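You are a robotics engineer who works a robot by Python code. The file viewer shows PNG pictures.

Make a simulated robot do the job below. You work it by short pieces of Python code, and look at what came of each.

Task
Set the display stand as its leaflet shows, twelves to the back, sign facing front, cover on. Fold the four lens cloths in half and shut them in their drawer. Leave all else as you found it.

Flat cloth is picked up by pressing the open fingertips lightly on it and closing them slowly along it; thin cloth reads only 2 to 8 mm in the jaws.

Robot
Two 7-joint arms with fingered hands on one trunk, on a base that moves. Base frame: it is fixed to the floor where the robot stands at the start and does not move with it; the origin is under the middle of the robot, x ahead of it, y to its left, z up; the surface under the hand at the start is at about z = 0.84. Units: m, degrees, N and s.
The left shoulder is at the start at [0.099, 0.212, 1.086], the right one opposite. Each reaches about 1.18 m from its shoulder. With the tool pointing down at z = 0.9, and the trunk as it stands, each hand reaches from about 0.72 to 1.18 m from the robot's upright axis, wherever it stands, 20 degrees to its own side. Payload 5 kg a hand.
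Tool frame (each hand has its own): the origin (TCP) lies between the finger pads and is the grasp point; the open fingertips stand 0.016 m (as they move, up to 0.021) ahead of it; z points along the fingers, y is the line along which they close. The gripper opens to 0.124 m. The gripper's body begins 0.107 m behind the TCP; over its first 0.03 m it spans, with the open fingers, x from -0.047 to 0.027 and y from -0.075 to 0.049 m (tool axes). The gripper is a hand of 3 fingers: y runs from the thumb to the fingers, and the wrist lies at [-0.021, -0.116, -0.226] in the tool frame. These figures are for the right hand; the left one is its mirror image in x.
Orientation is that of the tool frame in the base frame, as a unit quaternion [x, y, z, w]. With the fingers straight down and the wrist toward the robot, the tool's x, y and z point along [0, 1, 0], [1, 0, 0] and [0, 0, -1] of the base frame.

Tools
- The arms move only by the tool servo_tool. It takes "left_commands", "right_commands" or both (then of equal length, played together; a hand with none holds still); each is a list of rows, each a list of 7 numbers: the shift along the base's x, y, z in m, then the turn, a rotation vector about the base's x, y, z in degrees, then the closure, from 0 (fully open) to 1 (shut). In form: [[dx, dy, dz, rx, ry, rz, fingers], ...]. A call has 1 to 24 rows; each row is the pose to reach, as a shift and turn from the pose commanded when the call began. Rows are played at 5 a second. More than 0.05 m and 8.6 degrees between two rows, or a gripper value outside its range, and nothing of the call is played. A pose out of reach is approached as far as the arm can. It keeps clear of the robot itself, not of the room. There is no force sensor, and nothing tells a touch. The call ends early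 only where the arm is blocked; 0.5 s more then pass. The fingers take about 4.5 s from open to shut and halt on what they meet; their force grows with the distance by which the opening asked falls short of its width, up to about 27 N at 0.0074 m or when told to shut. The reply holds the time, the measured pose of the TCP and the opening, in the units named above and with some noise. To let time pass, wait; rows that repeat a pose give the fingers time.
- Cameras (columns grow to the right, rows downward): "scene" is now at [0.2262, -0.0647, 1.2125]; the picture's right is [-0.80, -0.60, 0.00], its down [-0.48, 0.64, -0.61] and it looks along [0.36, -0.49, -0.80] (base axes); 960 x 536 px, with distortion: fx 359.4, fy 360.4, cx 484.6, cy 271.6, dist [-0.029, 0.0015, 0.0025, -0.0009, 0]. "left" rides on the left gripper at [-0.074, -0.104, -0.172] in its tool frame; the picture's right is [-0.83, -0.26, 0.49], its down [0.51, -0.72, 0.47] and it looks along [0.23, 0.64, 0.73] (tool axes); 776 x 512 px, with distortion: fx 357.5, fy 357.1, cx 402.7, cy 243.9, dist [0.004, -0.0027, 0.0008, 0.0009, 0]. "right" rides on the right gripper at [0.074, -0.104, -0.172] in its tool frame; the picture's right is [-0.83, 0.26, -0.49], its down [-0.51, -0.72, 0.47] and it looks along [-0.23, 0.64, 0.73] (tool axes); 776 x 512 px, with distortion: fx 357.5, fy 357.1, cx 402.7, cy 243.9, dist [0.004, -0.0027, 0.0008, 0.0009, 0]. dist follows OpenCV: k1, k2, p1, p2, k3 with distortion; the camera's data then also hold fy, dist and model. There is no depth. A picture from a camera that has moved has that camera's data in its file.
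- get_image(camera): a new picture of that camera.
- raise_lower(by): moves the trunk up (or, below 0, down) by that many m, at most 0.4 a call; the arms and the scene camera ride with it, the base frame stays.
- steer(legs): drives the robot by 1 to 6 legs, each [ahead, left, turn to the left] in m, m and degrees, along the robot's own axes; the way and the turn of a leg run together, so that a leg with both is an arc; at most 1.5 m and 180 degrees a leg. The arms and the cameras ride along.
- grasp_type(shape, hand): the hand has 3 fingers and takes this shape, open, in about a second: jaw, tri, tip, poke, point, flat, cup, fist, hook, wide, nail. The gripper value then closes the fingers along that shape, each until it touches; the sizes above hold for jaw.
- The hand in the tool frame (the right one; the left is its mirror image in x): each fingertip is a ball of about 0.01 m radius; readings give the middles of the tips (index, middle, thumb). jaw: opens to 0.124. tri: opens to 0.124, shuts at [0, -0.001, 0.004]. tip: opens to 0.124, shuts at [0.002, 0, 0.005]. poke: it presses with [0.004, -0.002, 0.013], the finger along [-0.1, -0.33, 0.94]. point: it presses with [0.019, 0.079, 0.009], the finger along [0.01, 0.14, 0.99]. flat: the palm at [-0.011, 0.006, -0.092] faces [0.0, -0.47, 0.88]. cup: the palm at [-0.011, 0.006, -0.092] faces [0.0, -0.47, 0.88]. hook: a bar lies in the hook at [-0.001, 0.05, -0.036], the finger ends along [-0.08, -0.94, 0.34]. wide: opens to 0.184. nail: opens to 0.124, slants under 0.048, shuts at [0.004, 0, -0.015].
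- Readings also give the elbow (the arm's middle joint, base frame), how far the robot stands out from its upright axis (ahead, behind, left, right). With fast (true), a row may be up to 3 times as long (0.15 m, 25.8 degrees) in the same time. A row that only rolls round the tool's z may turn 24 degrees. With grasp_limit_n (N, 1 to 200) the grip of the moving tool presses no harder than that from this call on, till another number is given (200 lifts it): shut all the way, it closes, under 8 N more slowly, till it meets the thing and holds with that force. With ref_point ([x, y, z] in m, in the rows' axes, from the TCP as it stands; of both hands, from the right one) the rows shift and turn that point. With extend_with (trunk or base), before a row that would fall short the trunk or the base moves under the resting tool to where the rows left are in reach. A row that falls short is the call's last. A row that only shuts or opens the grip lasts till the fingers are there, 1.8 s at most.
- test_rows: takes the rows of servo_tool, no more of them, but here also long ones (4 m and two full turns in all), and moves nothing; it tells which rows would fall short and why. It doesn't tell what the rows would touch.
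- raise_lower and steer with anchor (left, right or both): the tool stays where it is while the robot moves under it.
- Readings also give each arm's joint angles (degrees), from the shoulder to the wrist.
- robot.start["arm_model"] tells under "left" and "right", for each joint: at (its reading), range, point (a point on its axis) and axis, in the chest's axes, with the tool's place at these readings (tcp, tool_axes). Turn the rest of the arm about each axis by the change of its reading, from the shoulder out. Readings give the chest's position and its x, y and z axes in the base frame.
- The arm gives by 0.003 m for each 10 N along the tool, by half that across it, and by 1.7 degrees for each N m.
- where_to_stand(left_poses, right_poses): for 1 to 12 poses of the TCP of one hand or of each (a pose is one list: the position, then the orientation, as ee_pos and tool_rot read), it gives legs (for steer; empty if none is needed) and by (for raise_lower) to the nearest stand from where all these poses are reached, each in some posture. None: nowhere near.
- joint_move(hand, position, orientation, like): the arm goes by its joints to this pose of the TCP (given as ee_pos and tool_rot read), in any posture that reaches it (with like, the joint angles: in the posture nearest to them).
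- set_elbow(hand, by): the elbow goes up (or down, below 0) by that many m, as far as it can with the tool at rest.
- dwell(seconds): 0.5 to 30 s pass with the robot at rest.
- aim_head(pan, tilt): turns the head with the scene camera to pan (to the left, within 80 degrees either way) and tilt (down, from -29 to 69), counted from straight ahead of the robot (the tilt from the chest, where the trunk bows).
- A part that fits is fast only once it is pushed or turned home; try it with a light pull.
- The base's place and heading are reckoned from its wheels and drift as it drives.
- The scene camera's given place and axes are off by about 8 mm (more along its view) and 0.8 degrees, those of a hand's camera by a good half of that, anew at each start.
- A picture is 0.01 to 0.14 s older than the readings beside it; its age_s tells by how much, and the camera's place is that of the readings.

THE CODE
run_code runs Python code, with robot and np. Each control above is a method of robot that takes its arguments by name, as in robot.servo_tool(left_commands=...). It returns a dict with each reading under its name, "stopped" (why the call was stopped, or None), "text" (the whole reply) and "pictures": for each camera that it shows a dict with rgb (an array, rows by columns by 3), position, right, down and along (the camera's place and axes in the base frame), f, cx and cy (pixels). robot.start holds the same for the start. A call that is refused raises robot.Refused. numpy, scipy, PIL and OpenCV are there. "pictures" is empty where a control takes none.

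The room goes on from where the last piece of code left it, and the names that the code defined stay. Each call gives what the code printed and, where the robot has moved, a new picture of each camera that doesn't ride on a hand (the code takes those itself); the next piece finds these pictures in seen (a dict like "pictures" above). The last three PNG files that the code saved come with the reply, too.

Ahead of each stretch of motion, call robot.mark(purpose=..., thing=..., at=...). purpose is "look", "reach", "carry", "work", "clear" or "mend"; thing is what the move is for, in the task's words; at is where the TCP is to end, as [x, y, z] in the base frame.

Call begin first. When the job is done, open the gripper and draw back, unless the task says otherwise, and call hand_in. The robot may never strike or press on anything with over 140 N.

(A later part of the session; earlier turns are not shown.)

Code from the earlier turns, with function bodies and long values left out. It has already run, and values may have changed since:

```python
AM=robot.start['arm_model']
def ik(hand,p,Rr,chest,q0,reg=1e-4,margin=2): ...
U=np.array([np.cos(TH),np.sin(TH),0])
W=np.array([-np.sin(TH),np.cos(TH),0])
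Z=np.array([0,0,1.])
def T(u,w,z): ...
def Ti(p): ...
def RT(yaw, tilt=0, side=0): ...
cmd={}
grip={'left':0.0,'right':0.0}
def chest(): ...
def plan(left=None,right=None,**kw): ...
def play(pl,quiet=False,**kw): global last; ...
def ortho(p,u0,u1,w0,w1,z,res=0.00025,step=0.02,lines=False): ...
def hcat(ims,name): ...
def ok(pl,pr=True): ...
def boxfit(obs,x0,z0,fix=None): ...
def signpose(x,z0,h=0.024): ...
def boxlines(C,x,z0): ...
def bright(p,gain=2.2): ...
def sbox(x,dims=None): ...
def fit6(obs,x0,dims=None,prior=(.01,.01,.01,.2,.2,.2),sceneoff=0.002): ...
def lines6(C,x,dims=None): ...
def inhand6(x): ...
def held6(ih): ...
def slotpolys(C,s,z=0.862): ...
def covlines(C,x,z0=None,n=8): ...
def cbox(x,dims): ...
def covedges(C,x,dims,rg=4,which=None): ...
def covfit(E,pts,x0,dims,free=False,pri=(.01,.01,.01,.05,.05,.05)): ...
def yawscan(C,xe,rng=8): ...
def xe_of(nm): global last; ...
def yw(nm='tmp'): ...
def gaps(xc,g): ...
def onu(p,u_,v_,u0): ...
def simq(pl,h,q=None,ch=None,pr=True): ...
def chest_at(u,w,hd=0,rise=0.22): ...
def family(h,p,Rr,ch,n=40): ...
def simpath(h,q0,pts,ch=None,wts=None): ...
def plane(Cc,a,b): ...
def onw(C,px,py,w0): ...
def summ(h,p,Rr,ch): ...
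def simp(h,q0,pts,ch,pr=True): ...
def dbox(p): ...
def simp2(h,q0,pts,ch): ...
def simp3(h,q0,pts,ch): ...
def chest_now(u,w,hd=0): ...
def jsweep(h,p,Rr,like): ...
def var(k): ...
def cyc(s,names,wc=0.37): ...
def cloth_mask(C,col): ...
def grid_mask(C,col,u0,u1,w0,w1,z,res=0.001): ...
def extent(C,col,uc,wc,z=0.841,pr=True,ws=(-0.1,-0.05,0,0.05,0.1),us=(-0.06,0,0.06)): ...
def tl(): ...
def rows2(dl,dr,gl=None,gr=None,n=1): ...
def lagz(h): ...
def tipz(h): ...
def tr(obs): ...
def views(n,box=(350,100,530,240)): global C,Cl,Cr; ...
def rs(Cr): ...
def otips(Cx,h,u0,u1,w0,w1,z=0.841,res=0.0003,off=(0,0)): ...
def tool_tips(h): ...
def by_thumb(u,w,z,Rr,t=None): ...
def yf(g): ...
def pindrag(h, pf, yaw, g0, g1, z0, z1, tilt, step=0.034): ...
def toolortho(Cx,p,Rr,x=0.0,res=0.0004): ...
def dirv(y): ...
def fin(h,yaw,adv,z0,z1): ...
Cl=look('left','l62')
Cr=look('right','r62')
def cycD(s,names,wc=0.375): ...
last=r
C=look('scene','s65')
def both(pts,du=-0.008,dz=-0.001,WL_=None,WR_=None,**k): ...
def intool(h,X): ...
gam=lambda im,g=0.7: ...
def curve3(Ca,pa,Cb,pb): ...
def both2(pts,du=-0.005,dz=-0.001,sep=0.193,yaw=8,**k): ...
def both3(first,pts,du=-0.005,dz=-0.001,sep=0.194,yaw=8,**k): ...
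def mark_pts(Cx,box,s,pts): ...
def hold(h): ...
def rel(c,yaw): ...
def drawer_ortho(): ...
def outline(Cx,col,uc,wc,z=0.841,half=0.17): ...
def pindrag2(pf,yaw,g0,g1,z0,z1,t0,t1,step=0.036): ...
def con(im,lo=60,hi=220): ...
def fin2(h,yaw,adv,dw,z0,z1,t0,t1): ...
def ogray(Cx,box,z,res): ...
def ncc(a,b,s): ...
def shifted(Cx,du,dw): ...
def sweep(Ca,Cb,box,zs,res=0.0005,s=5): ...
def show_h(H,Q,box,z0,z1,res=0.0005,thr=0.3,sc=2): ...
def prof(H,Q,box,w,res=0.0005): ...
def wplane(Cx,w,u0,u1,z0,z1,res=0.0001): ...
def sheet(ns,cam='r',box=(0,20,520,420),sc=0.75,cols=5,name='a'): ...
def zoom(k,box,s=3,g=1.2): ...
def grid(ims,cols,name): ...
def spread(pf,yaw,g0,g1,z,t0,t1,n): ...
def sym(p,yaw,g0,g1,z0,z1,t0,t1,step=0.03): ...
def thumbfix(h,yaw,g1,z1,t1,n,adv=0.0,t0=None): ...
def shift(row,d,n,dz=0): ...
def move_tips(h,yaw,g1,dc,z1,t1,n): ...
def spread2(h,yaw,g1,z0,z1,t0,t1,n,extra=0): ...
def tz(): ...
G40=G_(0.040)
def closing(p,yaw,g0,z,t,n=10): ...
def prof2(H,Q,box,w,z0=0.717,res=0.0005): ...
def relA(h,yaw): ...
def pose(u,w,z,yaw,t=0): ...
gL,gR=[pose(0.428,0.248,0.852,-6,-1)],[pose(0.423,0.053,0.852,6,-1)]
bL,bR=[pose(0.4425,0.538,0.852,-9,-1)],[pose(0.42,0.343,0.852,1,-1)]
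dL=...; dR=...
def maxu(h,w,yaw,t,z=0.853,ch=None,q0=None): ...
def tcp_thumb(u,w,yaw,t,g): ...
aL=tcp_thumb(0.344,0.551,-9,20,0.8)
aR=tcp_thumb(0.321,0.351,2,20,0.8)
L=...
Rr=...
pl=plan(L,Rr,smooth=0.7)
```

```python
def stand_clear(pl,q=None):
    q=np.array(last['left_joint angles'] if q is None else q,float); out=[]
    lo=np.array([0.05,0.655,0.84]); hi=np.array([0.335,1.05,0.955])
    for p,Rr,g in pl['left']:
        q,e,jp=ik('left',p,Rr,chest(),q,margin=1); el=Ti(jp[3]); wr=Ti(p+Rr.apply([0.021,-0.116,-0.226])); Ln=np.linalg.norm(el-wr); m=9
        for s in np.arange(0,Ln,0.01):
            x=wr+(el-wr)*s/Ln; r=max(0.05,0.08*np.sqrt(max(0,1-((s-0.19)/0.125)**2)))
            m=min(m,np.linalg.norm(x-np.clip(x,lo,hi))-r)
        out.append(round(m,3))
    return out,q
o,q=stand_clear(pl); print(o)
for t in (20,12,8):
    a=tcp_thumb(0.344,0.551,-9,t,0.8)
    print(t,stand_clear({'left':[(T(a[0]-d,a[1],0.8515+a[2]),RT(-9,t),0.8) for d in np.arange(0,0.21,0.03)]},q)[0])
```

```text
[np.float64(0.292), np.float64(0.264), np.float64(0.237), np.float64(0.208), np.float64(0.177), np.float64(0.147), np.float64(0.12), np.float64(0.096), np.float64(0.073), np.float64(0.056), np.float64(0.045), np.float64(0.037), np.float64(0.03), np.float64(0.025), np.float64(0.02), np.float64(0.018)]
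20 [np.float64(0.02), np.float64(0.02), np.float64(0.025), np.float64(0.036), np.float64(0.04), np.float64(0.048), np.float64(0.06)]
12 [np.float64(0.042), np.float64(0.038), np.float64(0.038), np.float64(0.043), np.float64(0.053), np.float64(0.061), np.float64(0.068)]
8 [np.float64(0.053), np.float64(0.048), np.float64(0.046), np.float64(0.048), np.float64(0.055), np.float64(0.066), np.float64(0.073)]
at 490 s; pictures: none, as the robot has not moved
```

```python
aL=tcp_thumb(0.343,0.551,-9,12,0.8); aR=tcp_thumb(0.320,0.351,2,18,0.8); print(aL,aR)
L=[dict(p=T(0.0,0.485,0.905),R=RT(-7,9),g=0.74,v=0.045),dict(p=T(aL[0]-0.03,aL[1],0.895),R=RT(-9,12),g=0.8,v=0.045),dict(p=T(aL[0],aL[1],0.874),v=0.02),dict(p=T(aL[0],aL[1],0.8565),v=0.008)]
Rr=[dict(p=T(-0.005,0.292,0.905),R=RT(5,11),g=0.74,v=0.045),dict(p=T(aR[0]-0.03,aR[1],0.895),R=RT(2,18),g=0.8,v=0.043),dict(p=T(aR[0],aR[1],0.875),v=0.02),dict(p=T(aR[0],aR[1],0.8575),v=0.008)]
pl=plan(L,Rr,smooth=0.7)
print(len(pl['left']),min(stand_clear(pl)[0])); assert ok(pl)
robot.mark(purpose='reach',thing='blue lens cloth',at=[float(x) for x in pl['left'][-1][0]])
play(pl,quiet=True); tz(); print(last['left_elbow'],Ti(last['left_elbow']),last['chest position'])
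views(112,(340,20,600,200))
hcat([otips(Cl,'left',0.26,0.6,0.28,0.62,res=0.0005),otips(Cr,'right',0.26,0.6,0.28,0.62,res=0.0005)],'b')
```

```text
[0.36362612 0.54773314 0.00852823] [0.33986528 0.35169371 0.0106644 ]
16 0.036
left lag [-0.9  2.   3.8] z 0.8603 gap 0.0245 h I,M,T [19.7 19.4 12. ] toolz [5.4 5.6 3.6] tooly [ 23.   22.2 -23.3] u [0.3847 0.3878 0.3409]
right lag [-1.4  0.1  2.5] z 0.8600 gap 0.0259 h I,M,T [22.4 21.6 10.5] toolz [4.5 5.3 2.8] tooly [ 21.7  21.6 -22.2] u [0.3602 0.3612 0.3182]
[0.335, 0.0281, 1.0981] [-0.2018  0.755   1.0981] [-0.1641, -0.148, 1.3791]
at 494 s; pictures: scene, a.png, b.png
```

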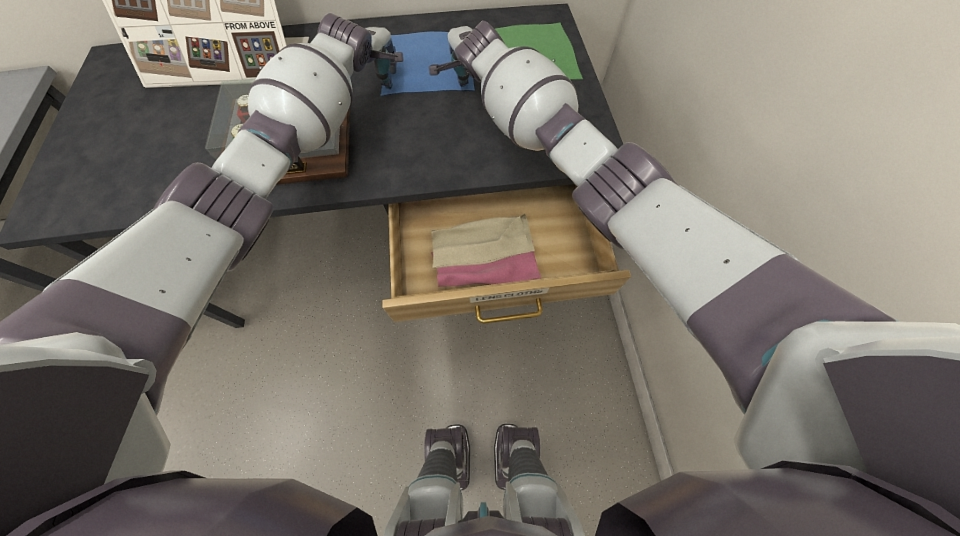

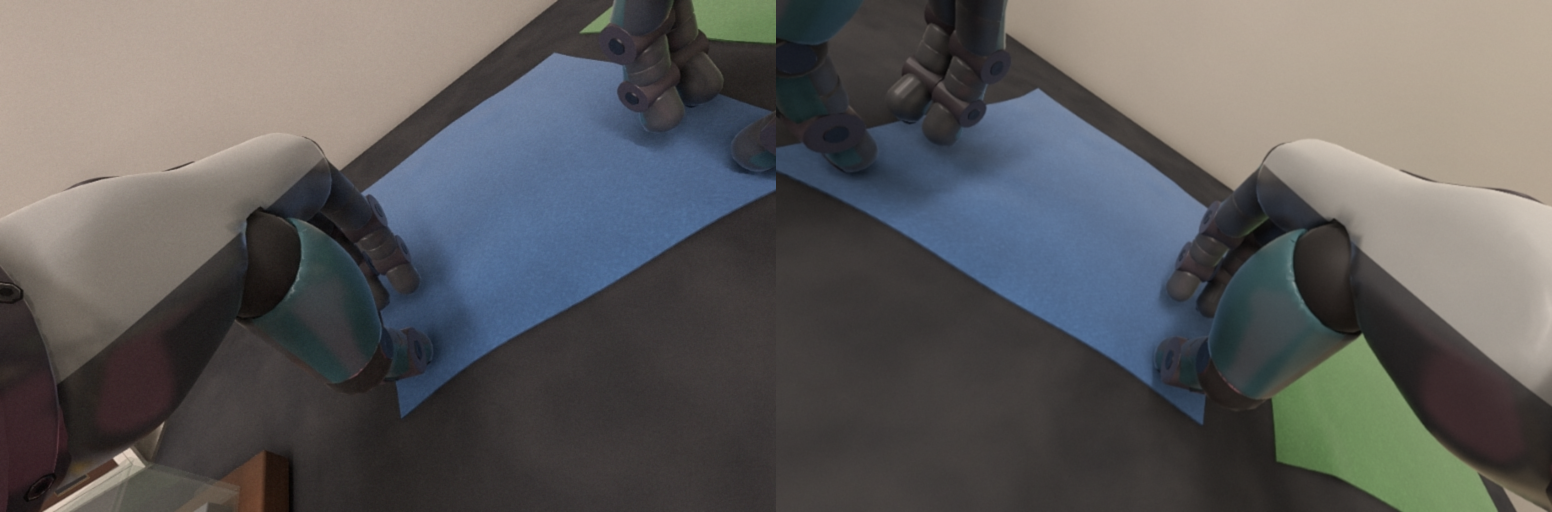

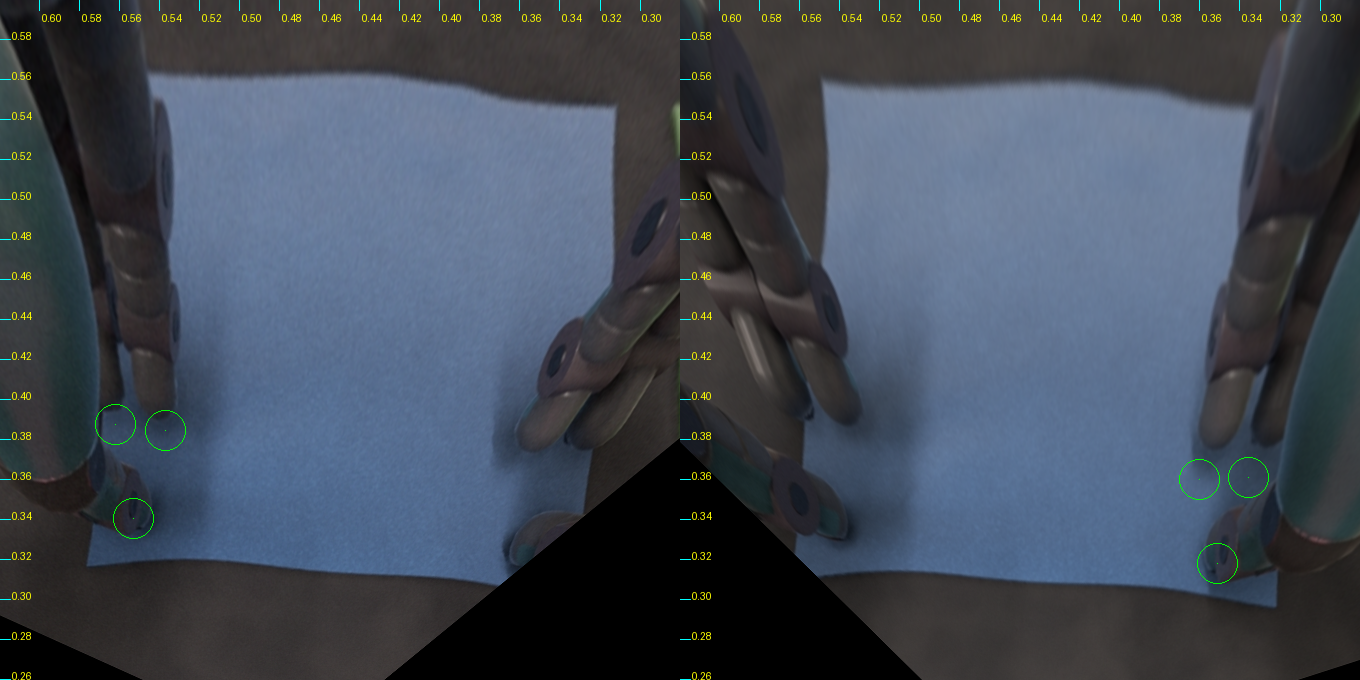

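```python
def drag_rows(h,D,z0,z1,n=10):
    c=Ti(cmd[h][0]); s=np.arange(1,n+1)/n; s=0.5*s+0.5*(1-np.cos(np.pi*s))/2
    return [(T(c[0],c[1],z0),cmd[h][1],grip[h])]+[(T(c[0]-D*x,c[1],z0+(z1-z0)*x),cmd[h][1],grip[h]) for x in s]
pl={'left':drag_rows('left',0.19,0.8570,0.8561),'right':drag_rows('right',0.19,0.8561,0.8558)}
assert ok(pl)
robot.mark(purpose='work',thing='blue lens cloth',at=[float(x) for x in pl['left'][-1][0]])
play(pl,quiet=True); tz()
views(113,(340,40,600,220))
for Cx in (C,Cl,rs(Cr)): extent(Cx,'blue',0.25,0.441,ws=(-0.11,-0.097,-0.05,0,0.05,0.085,0.097),us=(-0.03,0,0.03))
hcat([otips(Cl,'left',0.07,0.41,0.28,0.62,res=0.0005),otips(Cr,'right',0.07,0.41,0.28,0.62,res=0.0005)],'b')
```

```text
left lag [-0.2  1.   3.9] z 0.8600 gap 0.0252 h I,M,T [19.5 19.2 11.6] toolz [5.4 5.6 3.6] tooly [ 23.   22.2 -23.3] u [0.1954 0.1985 0.1517]
right lag [0.  0.7 5.4] z 0.8612 gap 0.0238 h I,M,T [23.7 22.9 10.4] toolz [4.5 5.3 3.8] tooly [ 21.7  21.6 -23.1] u [0.1716 0.1726 0.1291]
  u front/back at w [0.331 0.344 0.391 0.441 0.491 0.526 0.538] [[0.3435, 0.3645], [0.3415, 0.3665], [0.1225, 0.3775], [0.1255, 0.3805], [0.1305, 0.3795], [0.1355, 0.3815], [0.1665, 0.3835]] 
  w right/left [[0.3705, 0.5125], [0.3735, 0.5305], [0.3755, 0.5315]]
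  u front/back at w [0.331 0.344 0.391 0.441 0.491 0.526 0.538] [[0.1585, 0.3445], [0.1595, 0.3485], [0.1245, 0.3665], [0.1275, 0.3645], [0.1325, 0.3675], [0.1355, 0.3665], [0.1355, 0.1925]] 
  w right/left [[0.3475, 0.5555], [0.3375, 0.5725], [0.3155, 0.5785]]
  u front/back at w [0.331 0.344 0.391 0.441 0.491 0.526 0.538] [[nan, nan], [nan, nan], [0.1235, 0.3615], [0.1255, 0.3565], [0.1295, 0.3465], [0.1325, 0.3535], [0.1315, 0.3215]] 
  w right/left [[0.3385, 0.5365], [0.3625, 0.5465], [0.3555, 0.5565]]
at 497 s; pictures: scene, a.png, b.png
```

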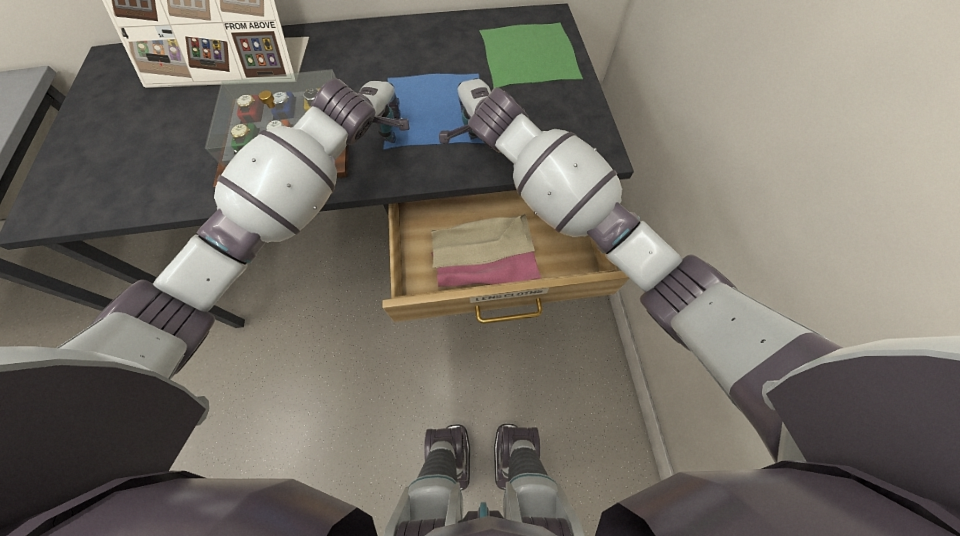

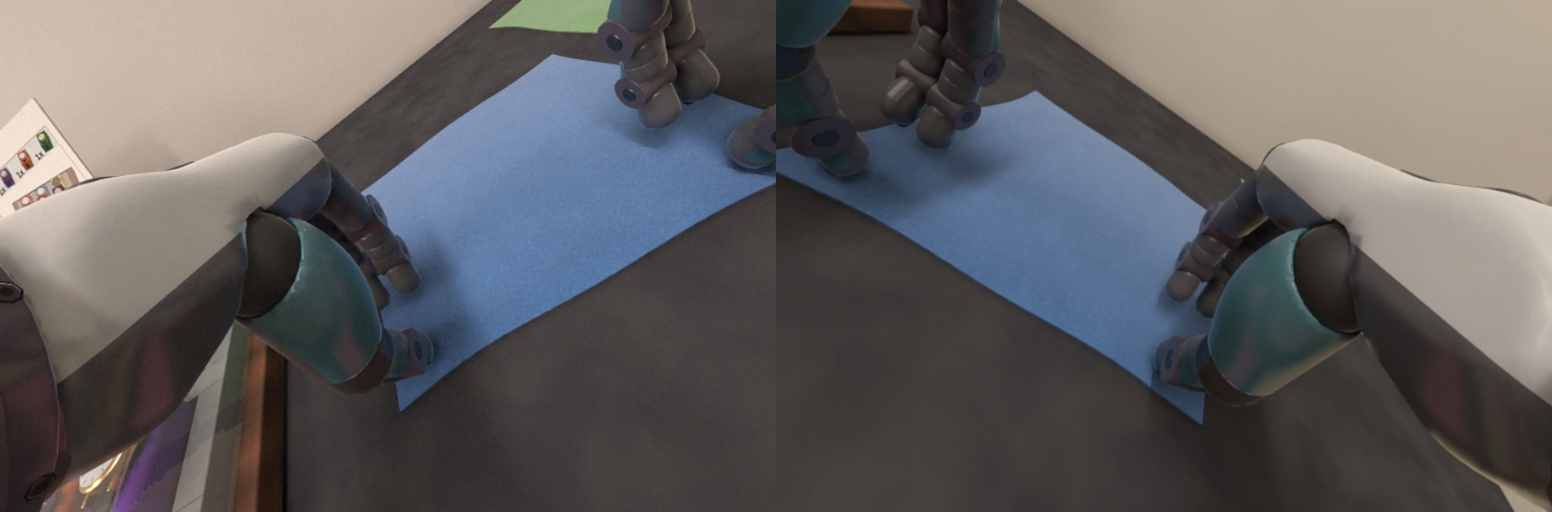

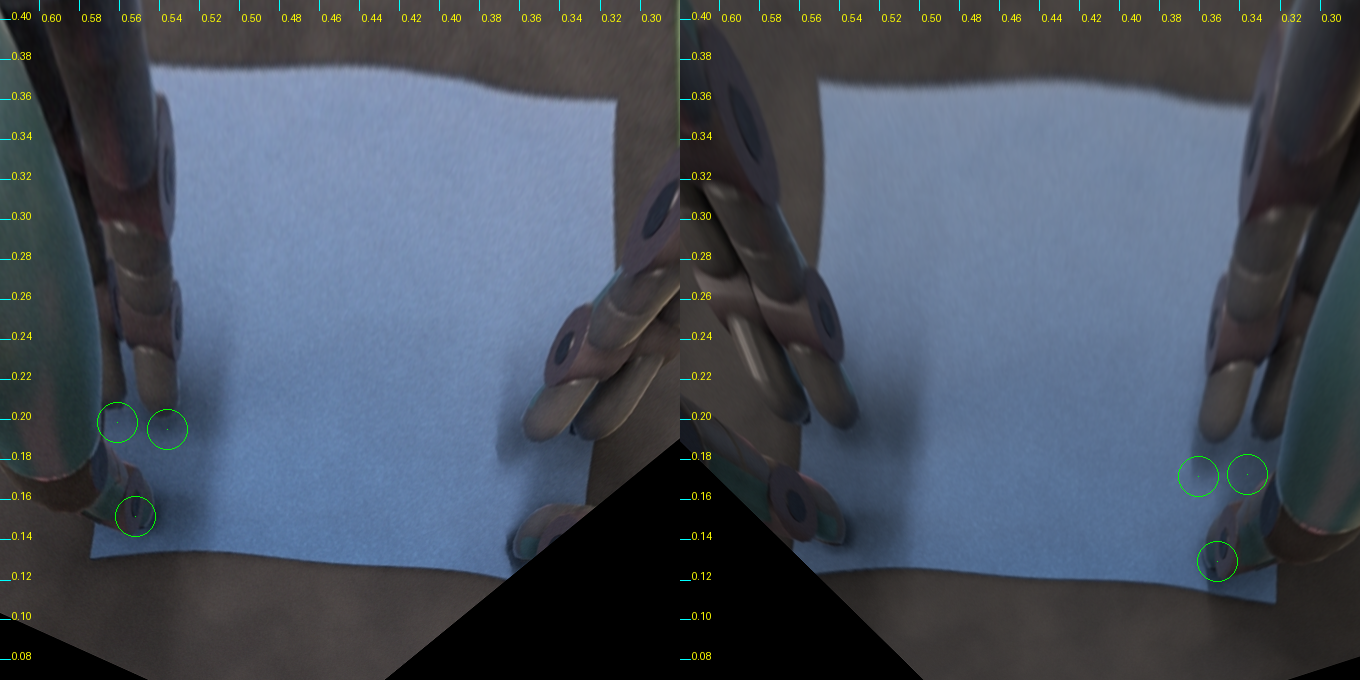

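```python
yL,yR=-9,-1
pL=np.array([0.2570,0.540]); pR=np.array([0.2350,0.338])
cl,cr=cmd['left'][0],cmd['right'][0]
zL,zR=0.8526,0.8510
pl=plan([dict(p=cl+0.016*Z,n=2),dict(p=T(*pL,0.870),R=RT(yL,-1.5),g=G40,n=5),dict(p=T(*pL,zL),n=3)],
        [dict(p=cr+0.018*Z,n=2),dict(p=T(*pR,0.870),R=RT(yR,-1.5),g=G40,n=5),dict(p=T(*pR,zR),n=3)],smooth=0.4)
print(len(pl['left']),min(stand_clear(pl)[0])); assert ok(pl)
robot.mark(purpose='reach',thing='blue lens cloth',at=[float(x) for x in pl['left'][-1][0]])
play(pl,quiet=True,grasp_limit_n=16); tz()
views(114,(340,40,600,220))
for Cx in (C,Cl,Cr): extent(Cx,'blue',0.25,0.441,ws=(-0.11,-0.097,-0.05,0,0.05,0.085,0.097),us=(-0.03,0,0.03))
hcat([otips(Cl,'left',0.07,0.41,0.28,0.62,res=0.0005),otips(Cr,'right',0.07,0.41,0.28,0.62,res=0.0005)],'b')
```

```text
11 0.052
left lag [-0.6  0.5  3.1] z 0.8557 gap 0.0382 h I,M,T [10.2 10.2 11.4] toolz [4.8 4.8 5. ] tooly [ 30.6  29.1 -29.9] u [0.285  0.2877 0.2269]
right lag [-0.4 -0.2  3.1] z 0.8541 gap 0.0389 h I,M,T [ 8.2  8.4 11.1] toolz [5.2 5.  3.7] tooly [ 30.1  30.7 -31. ] u [0.2647 0.2648 0.2035]
  u front/back at w [0.331 0.344 0.391 0.441 0.491 0.526 0.538] [[0.1035, 0.2065], [0.1085, 0.2025], [0.1155, 0.3695], [0.1195, 0.3765], [0.1235, 0.3765], [0.1255, 0.2625], [0.1275, 0.2175]] 
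  w right/left [[0.3175, 0.5625], [0.3515, 0.5305], [0.3605, 0.5105]]
  u front/back at w [0.331 0.344 0.391 0.441 0.491 0.526 0.538] [[0.3225, 0.3555], [0.2215, 0.3565], [nan, 0.3665], [nan, 0.3725], [nan, 0.3715], [nan, 0.3885], [nan, 0.2735]] 
  w right/left [[0.3495, 0.5645], [0.3115, 0.5535], [0.3545, 0.5135]]
  u front/back at w [0.331 0.344 0.391 0.441 0.491 0.526 0.538] [[nan, 0.1935], [nan, 0.3535], [nan, 0.3625], [0.1185, 0.3675], [nan, 0.3645], [nan, 0.3655], [0.2425, 0.2605]] 
  w right/left [[0.3415, 0.5215], [0.3325, 0.5505], [0.3515, 0.4965]]
at 499 s; pictures: scene, a.png, b.png
```

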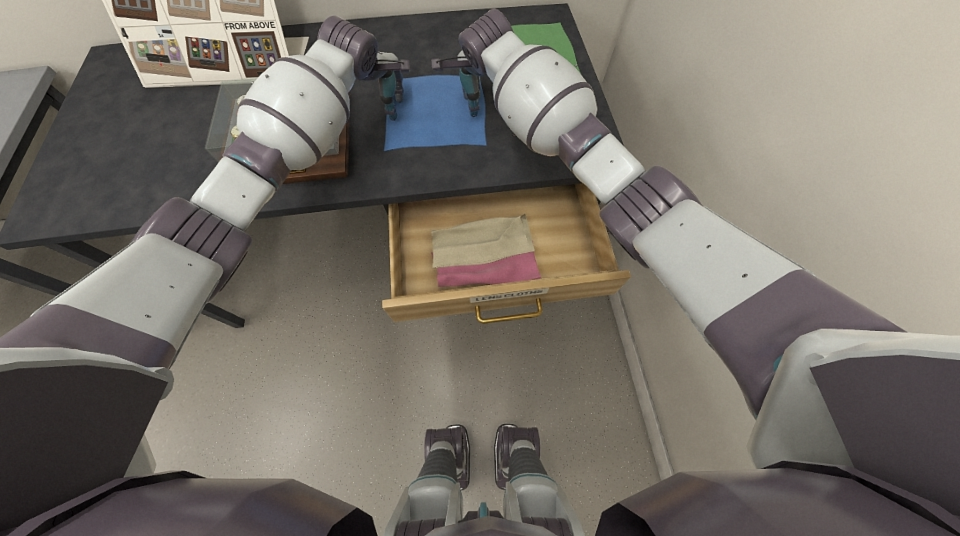

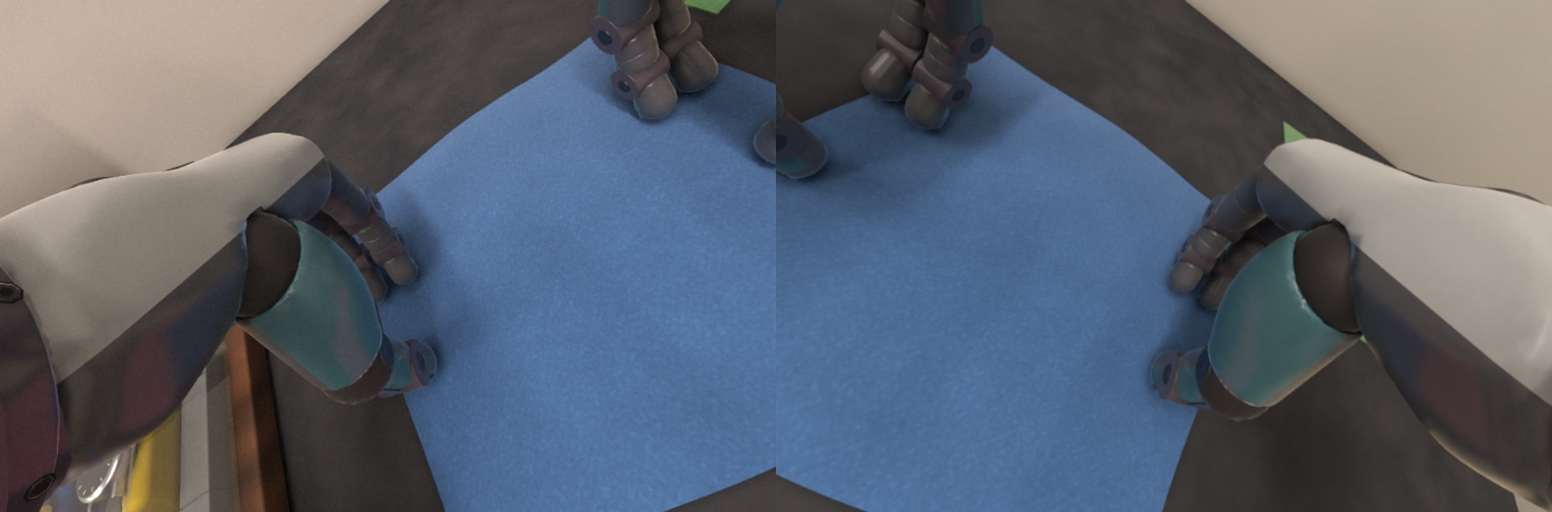

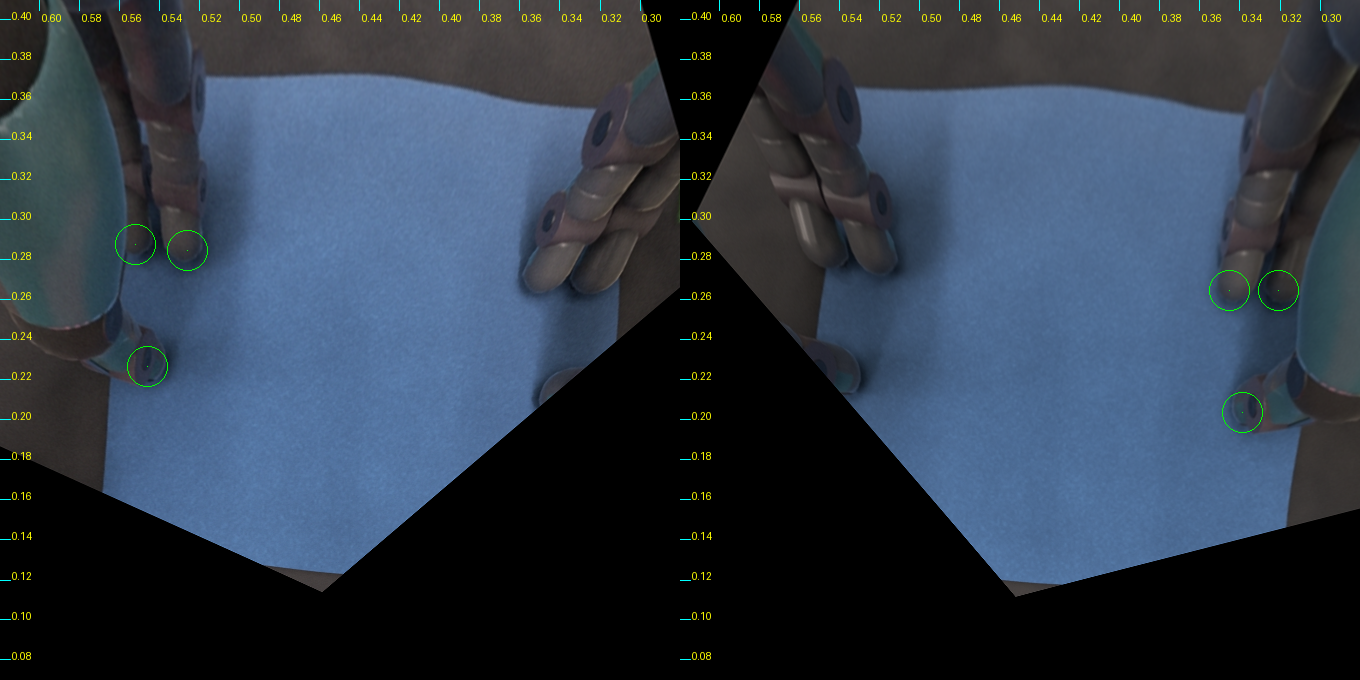

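```python
zL,zR=0.8530,0.8505
pl={'left':[(T(*pL,zL),RT(yL,-1.5),G40)]+sym(pL,yL,G40,0.82,zL,zL-0.0002,-1.5,-1.3,0.024),'right':[(T(*pR,zR),RT(yR,-0.7),G40)]+sym(pR,yR,G40,0.82,zR,zR-0.0002,-0.7,-0.7,0.024)}
play(pl,quiet=True); tz()
views(115,(340,40,600,220))
grid([zoom('r115',(0,30,280,240),3,1.5),zoom('l115',(496,10,776,220),3,1.5)],2,'b')
for Cx in (C,Cl,Cr): extent(Cx,'blue',0.25,0.441,ws=(-0.11,-0.097,-0.05,0,0.05,0.085,0.097),us=(-0.03,0,0.03))
```

```text
left lag [-1.1  0.9  1.7] z 0.8545 gap 0.0216 h I,M,T [10.2 10.4 12.8] toolz [4.  3.7 2.1] tooly [ 18.1  18.6 -17.8] u [0.2724 0.2767 0.2382]
right lag [-0.5 -0.2  2.3] z 0.8526 gap 0.0230 h I,M,T [8.4 8.3 9.9] toolz [4.  4.1 2.9] tooly [ 20.1  20.7 -18.4] u [0.2547 0.2549 0.216 ]
  u front/back at w [0.331 0.344 0.391 0.441 0.491 0.526 0.538] [[0.1035, 0.2185], [0.1075, 0.2135], [0.1155, 0.3605], [0.1195, 0.3675], [0.1235, 0.3675], [0.1255, 0.2415], [0.1275, 0.2285]] 
  w right/left [[0.3155, 0.5645], [0.3545, 0.5225], [0.3585, 0.5075]]
  u front/back at w [0.331 0.344 0.391 0.441 0.491 0.526 0.538] [[0.3135, 0.3485], [nan, 0.3495], [nan, 0.3585], [nan, 0.3655], [nan, 0.3645], [nan, 0.2625], [nan, 0.2635]] 
  w right/left [[0.3435, 0.5645], [0.3105, 0.5305], [0.3565, 0.5605]]
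  u front/back at w [0.331 0.344 0.391 0.441 0.491 0.526 0.538] [[nan, 0.2075], [nan, 0.3455], [nan, 0.3545], [0.1185, 0.3595], [nan, 0.3575], [nan, 0.3575], [nan, 0.2595]] 
  w right/left [[0.3445, nan], [0.3115, 0.5395], [0.3495, 0.5045]]
at 503 s; pictures: scene, a.png, b.png
```

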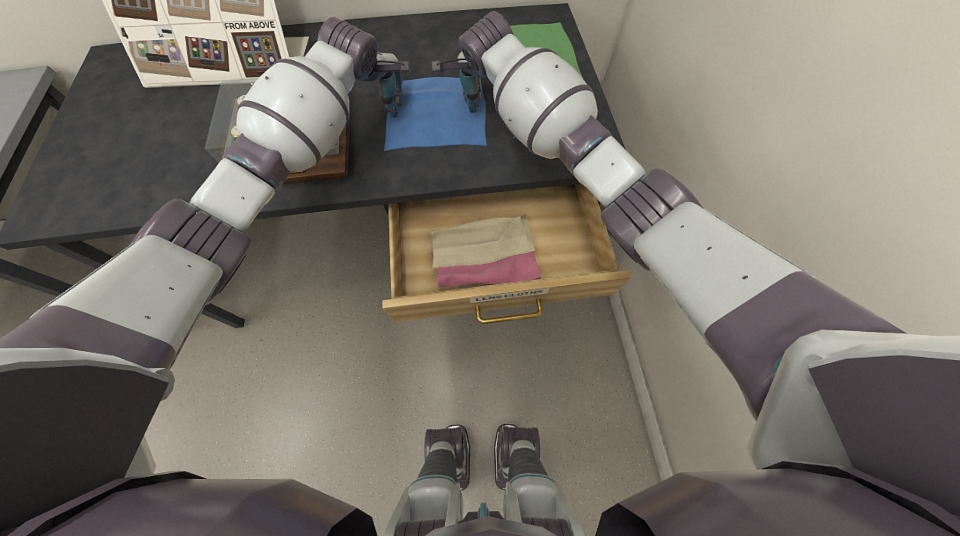

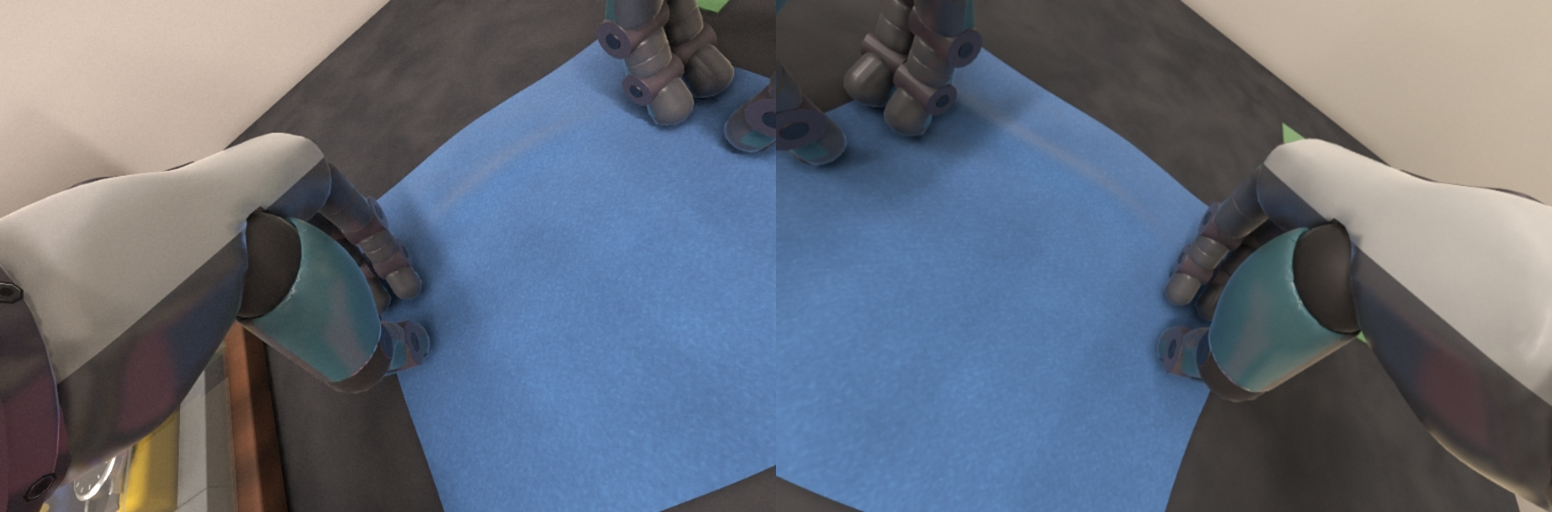

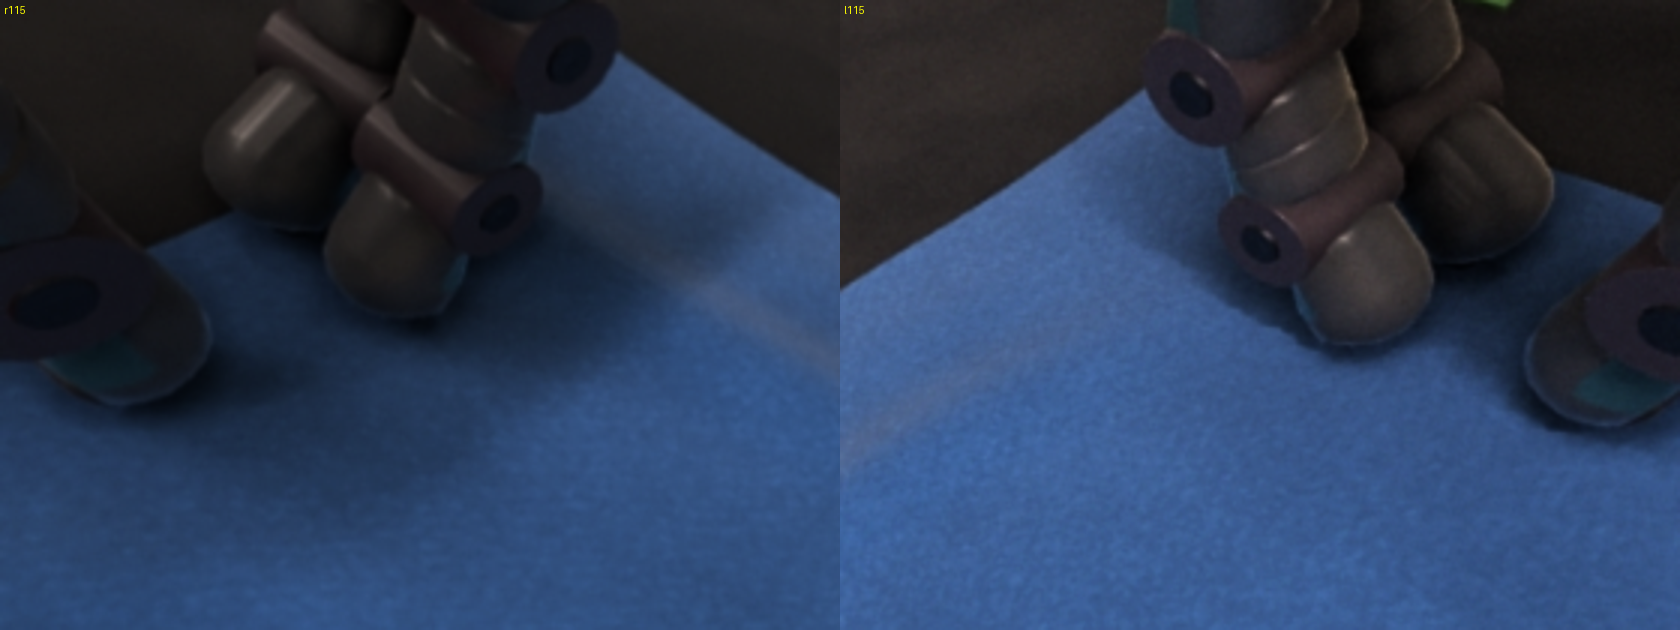

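```python
pl={'left':sym(pL,yL,0.82,0.86,0.8522,0.8512,-0.8,0.0,0.01),'right':sym(pR,yR,0.82,0.86,0.8497,0.8488,-0.5,0.0,0.01)}
play(pl,quiet=True); tz()
views(116,(340,40,600,220))
grid([zoom('r116',(0,30,280,240),3,1.5),zoom('l116',(496,10,776,220),3,1.5)],2,'b')
for Cx in (C,): extent(Cx,'blue',0.25,0.441,ws=(-0.11,-0.097,-0.05,0,0.05,0.085,0.097),us=(-0.03,0,0.03))
```

```text
left lag [-1.  -0.2  2.2] z 0.8534 gap 0.0140 h I,M,T [10.5 10.6 12.9] toolz [3.  2.8 0.5] tooly [ 9.3 14.6 -7.6] u [0.2638 0.2729 0.2481]
right lag [-0.6  0.5  3.2] z 0.8520 gap 0.0176 h I,M,T [ 7.6  8.2 10. ] toolz [4.4 3.9 2. ] tooly [ 14.7  18.4 -13.5] u [0.2492 0.2525 0.2209]
  u front/back at w [0.331 0.344 0.391 0.441 0.491 0.526 0.538] [[0.1385, 0.2215], [0.0985, 0.2205], [0.1125, 0.3565], [0.1225, 0.3685], [0.1305, 0.3675], [0.1385, 0.2375], [0.1405, 0.2355]] 
  w right/left [[0.3165, 0.5645], [0.3565, 0.5195], [0.3605, 0.5075]]
at 504 s; pictures: scene, a.png, b.png
```

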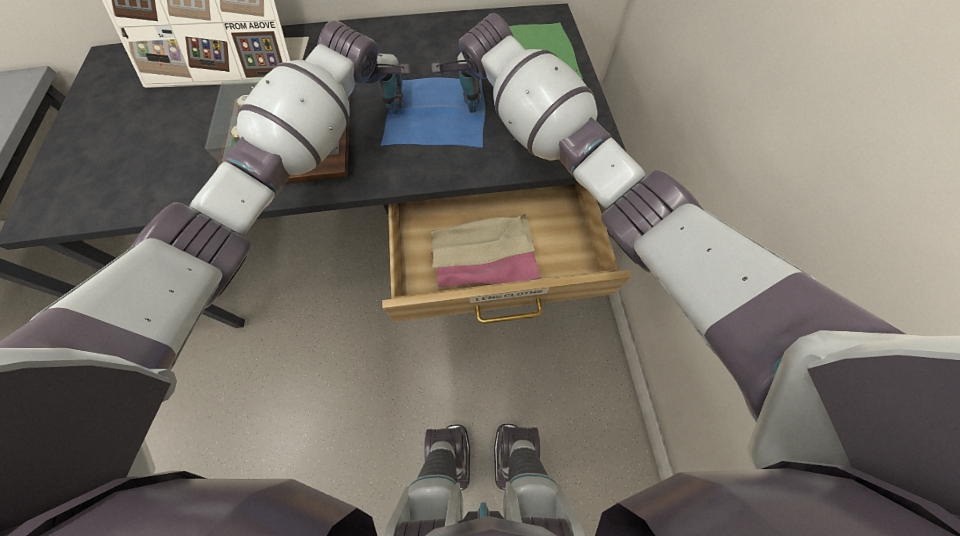

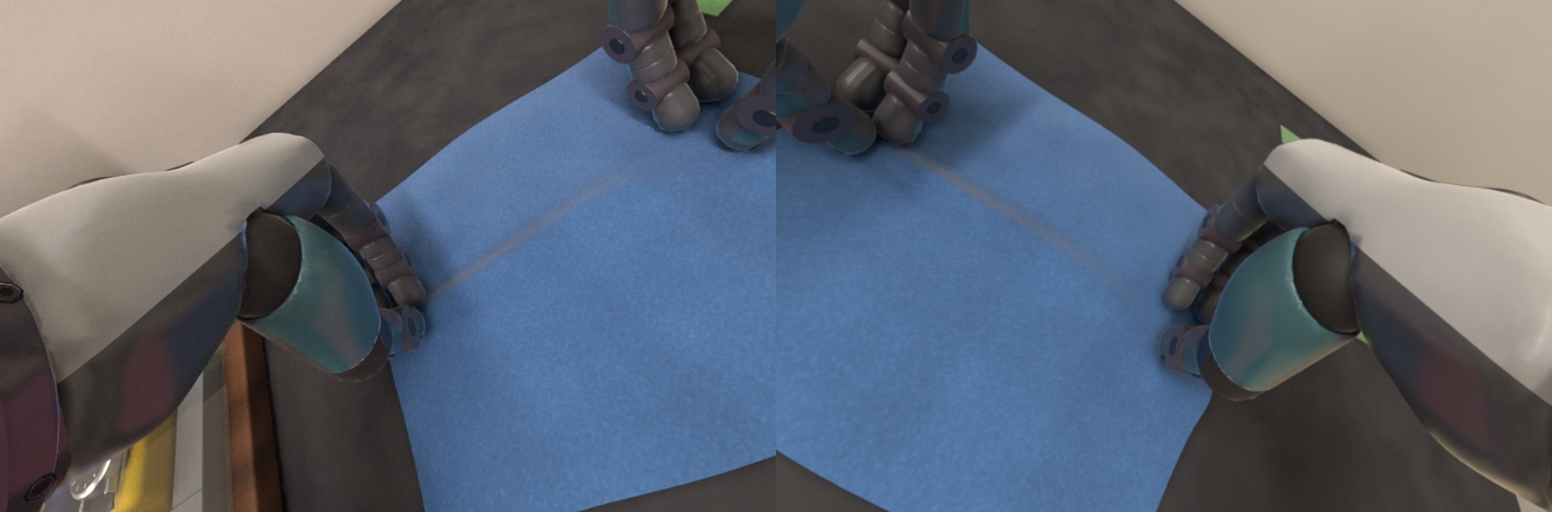

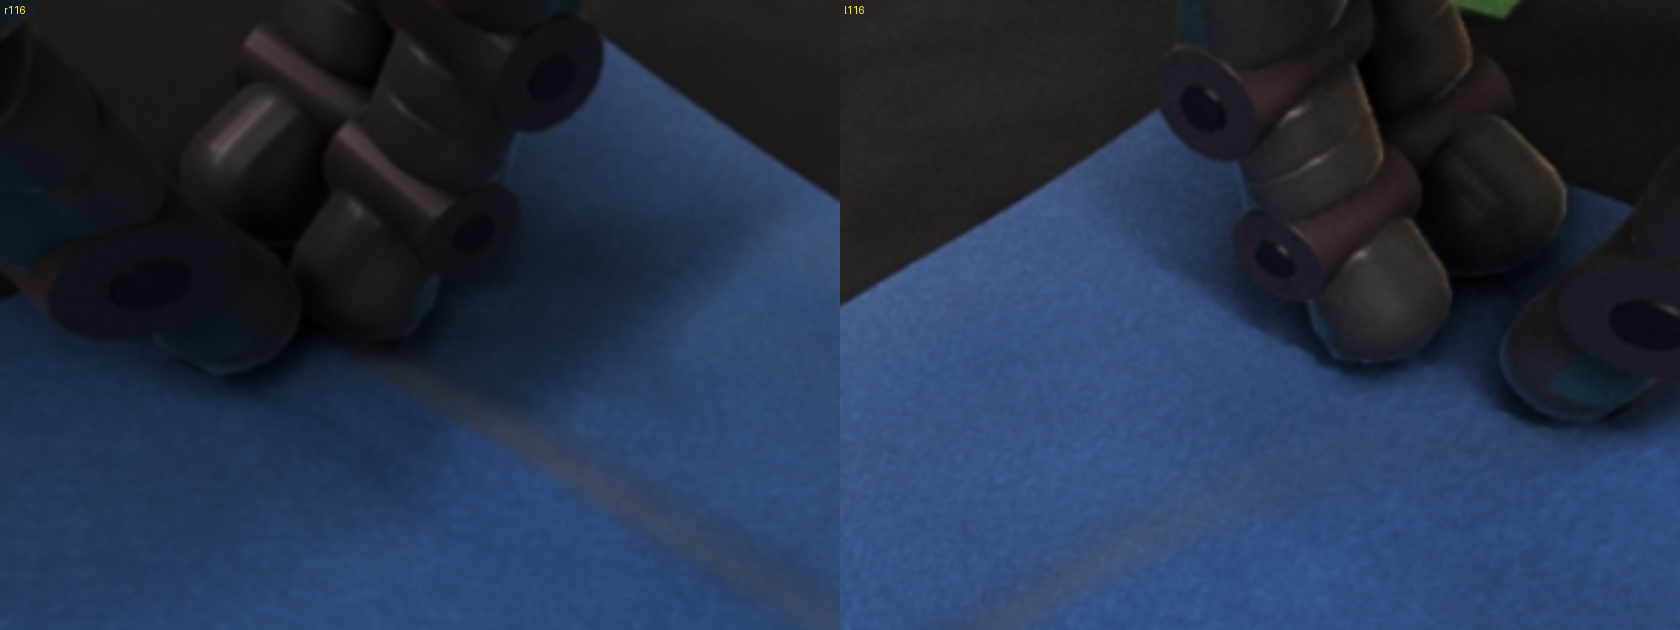

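```python
Cs=shifted(Cr,0.005,0.006)
box=(0.15,0.34,0.30,0.58)
H,Q=sweep(Cl,Cs,box,np.arange(0.834,0.87,0.001),s=7)
show_h(H,Q,box,0.838,0.858).save('a.png')
for w in (0.37,0.39,0.42,0.45,0.48,0.51): prof(H,Q,box,w)
hcat([con(ortho(Cl,0.1,0.39,0.29,0.6,0.843,res=0.0005)),con(ortho(Cs,0.1,0.39,0.29,0.6,0.843,res=0.0005)),con(ortho(C,0.08,0.39,0.29,0.6,0.843,res=0.0005))],'b')
```

```text
w 0.37 0.16:- 0.17:- 0.18:- 0.19:- 0.20:- 0.21:-6 0.22:-6 0.23:-6 0.24:-5 0.25:-6 0.26:-6 0.27:-6 0.28:-6 0.29:-5 0.30:-5 0.31:-5 0.32:18 0.33:11
w 0.39 0.16:- 0.17:- 0.18:- 0.19:-6 0.20:-6 0.21:-6 0.22:-6 0.23:-6 0.24:-3 0.25:-4 0.26:-6 0.27:-6 0.28:-6 0.29:-6 0.30:-6 0.31:-6 0.32:-5 0.33:16
w 0.42 0.16:- 0.17:- 0.18:- 0.19:- 0.20:- 0.21:-6 0.22:-6 0.23:-6 0.24:-4 0.25:-1 0.26:-5 0.27:-6 0.28:-6 0.29:-6 0.30:-6 0.31:-5 0.32:30 0.33:25
w 0.45 0.16:- 0.17:- 0.18:- 0.19:- 0.20:- 0.21:- 0.22:- 0.23:- 0.24:14 0.25:- 0.26:- 0.27:- 0.28:-6 0.29:- 0.30:- 0.31:- 0.32:- 0.33:22
w 0.48 0.16:- 0.17:- 0.18:- 0.19:- 0.20:- 0.21:- 0.22:- 0.23:- 0.24:- 0.25:- 0.26:-3 0.27:- 0.28:- 0.29:- 0.30:- 0.31:- 0.32:- 0.33:-
w 0.51 0.16:- 0.17:- 0.18:- 0.19:- 0.20:- 0.21:- 0.22:- 0.23:- 0.24:- 0.25:- 0.26:- 0.27:-5 0.28:15 0.29:- 0.30:- 0.31:- 0.32:- 0.33:-
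at 504 s; pictures: a.png, b.png
```

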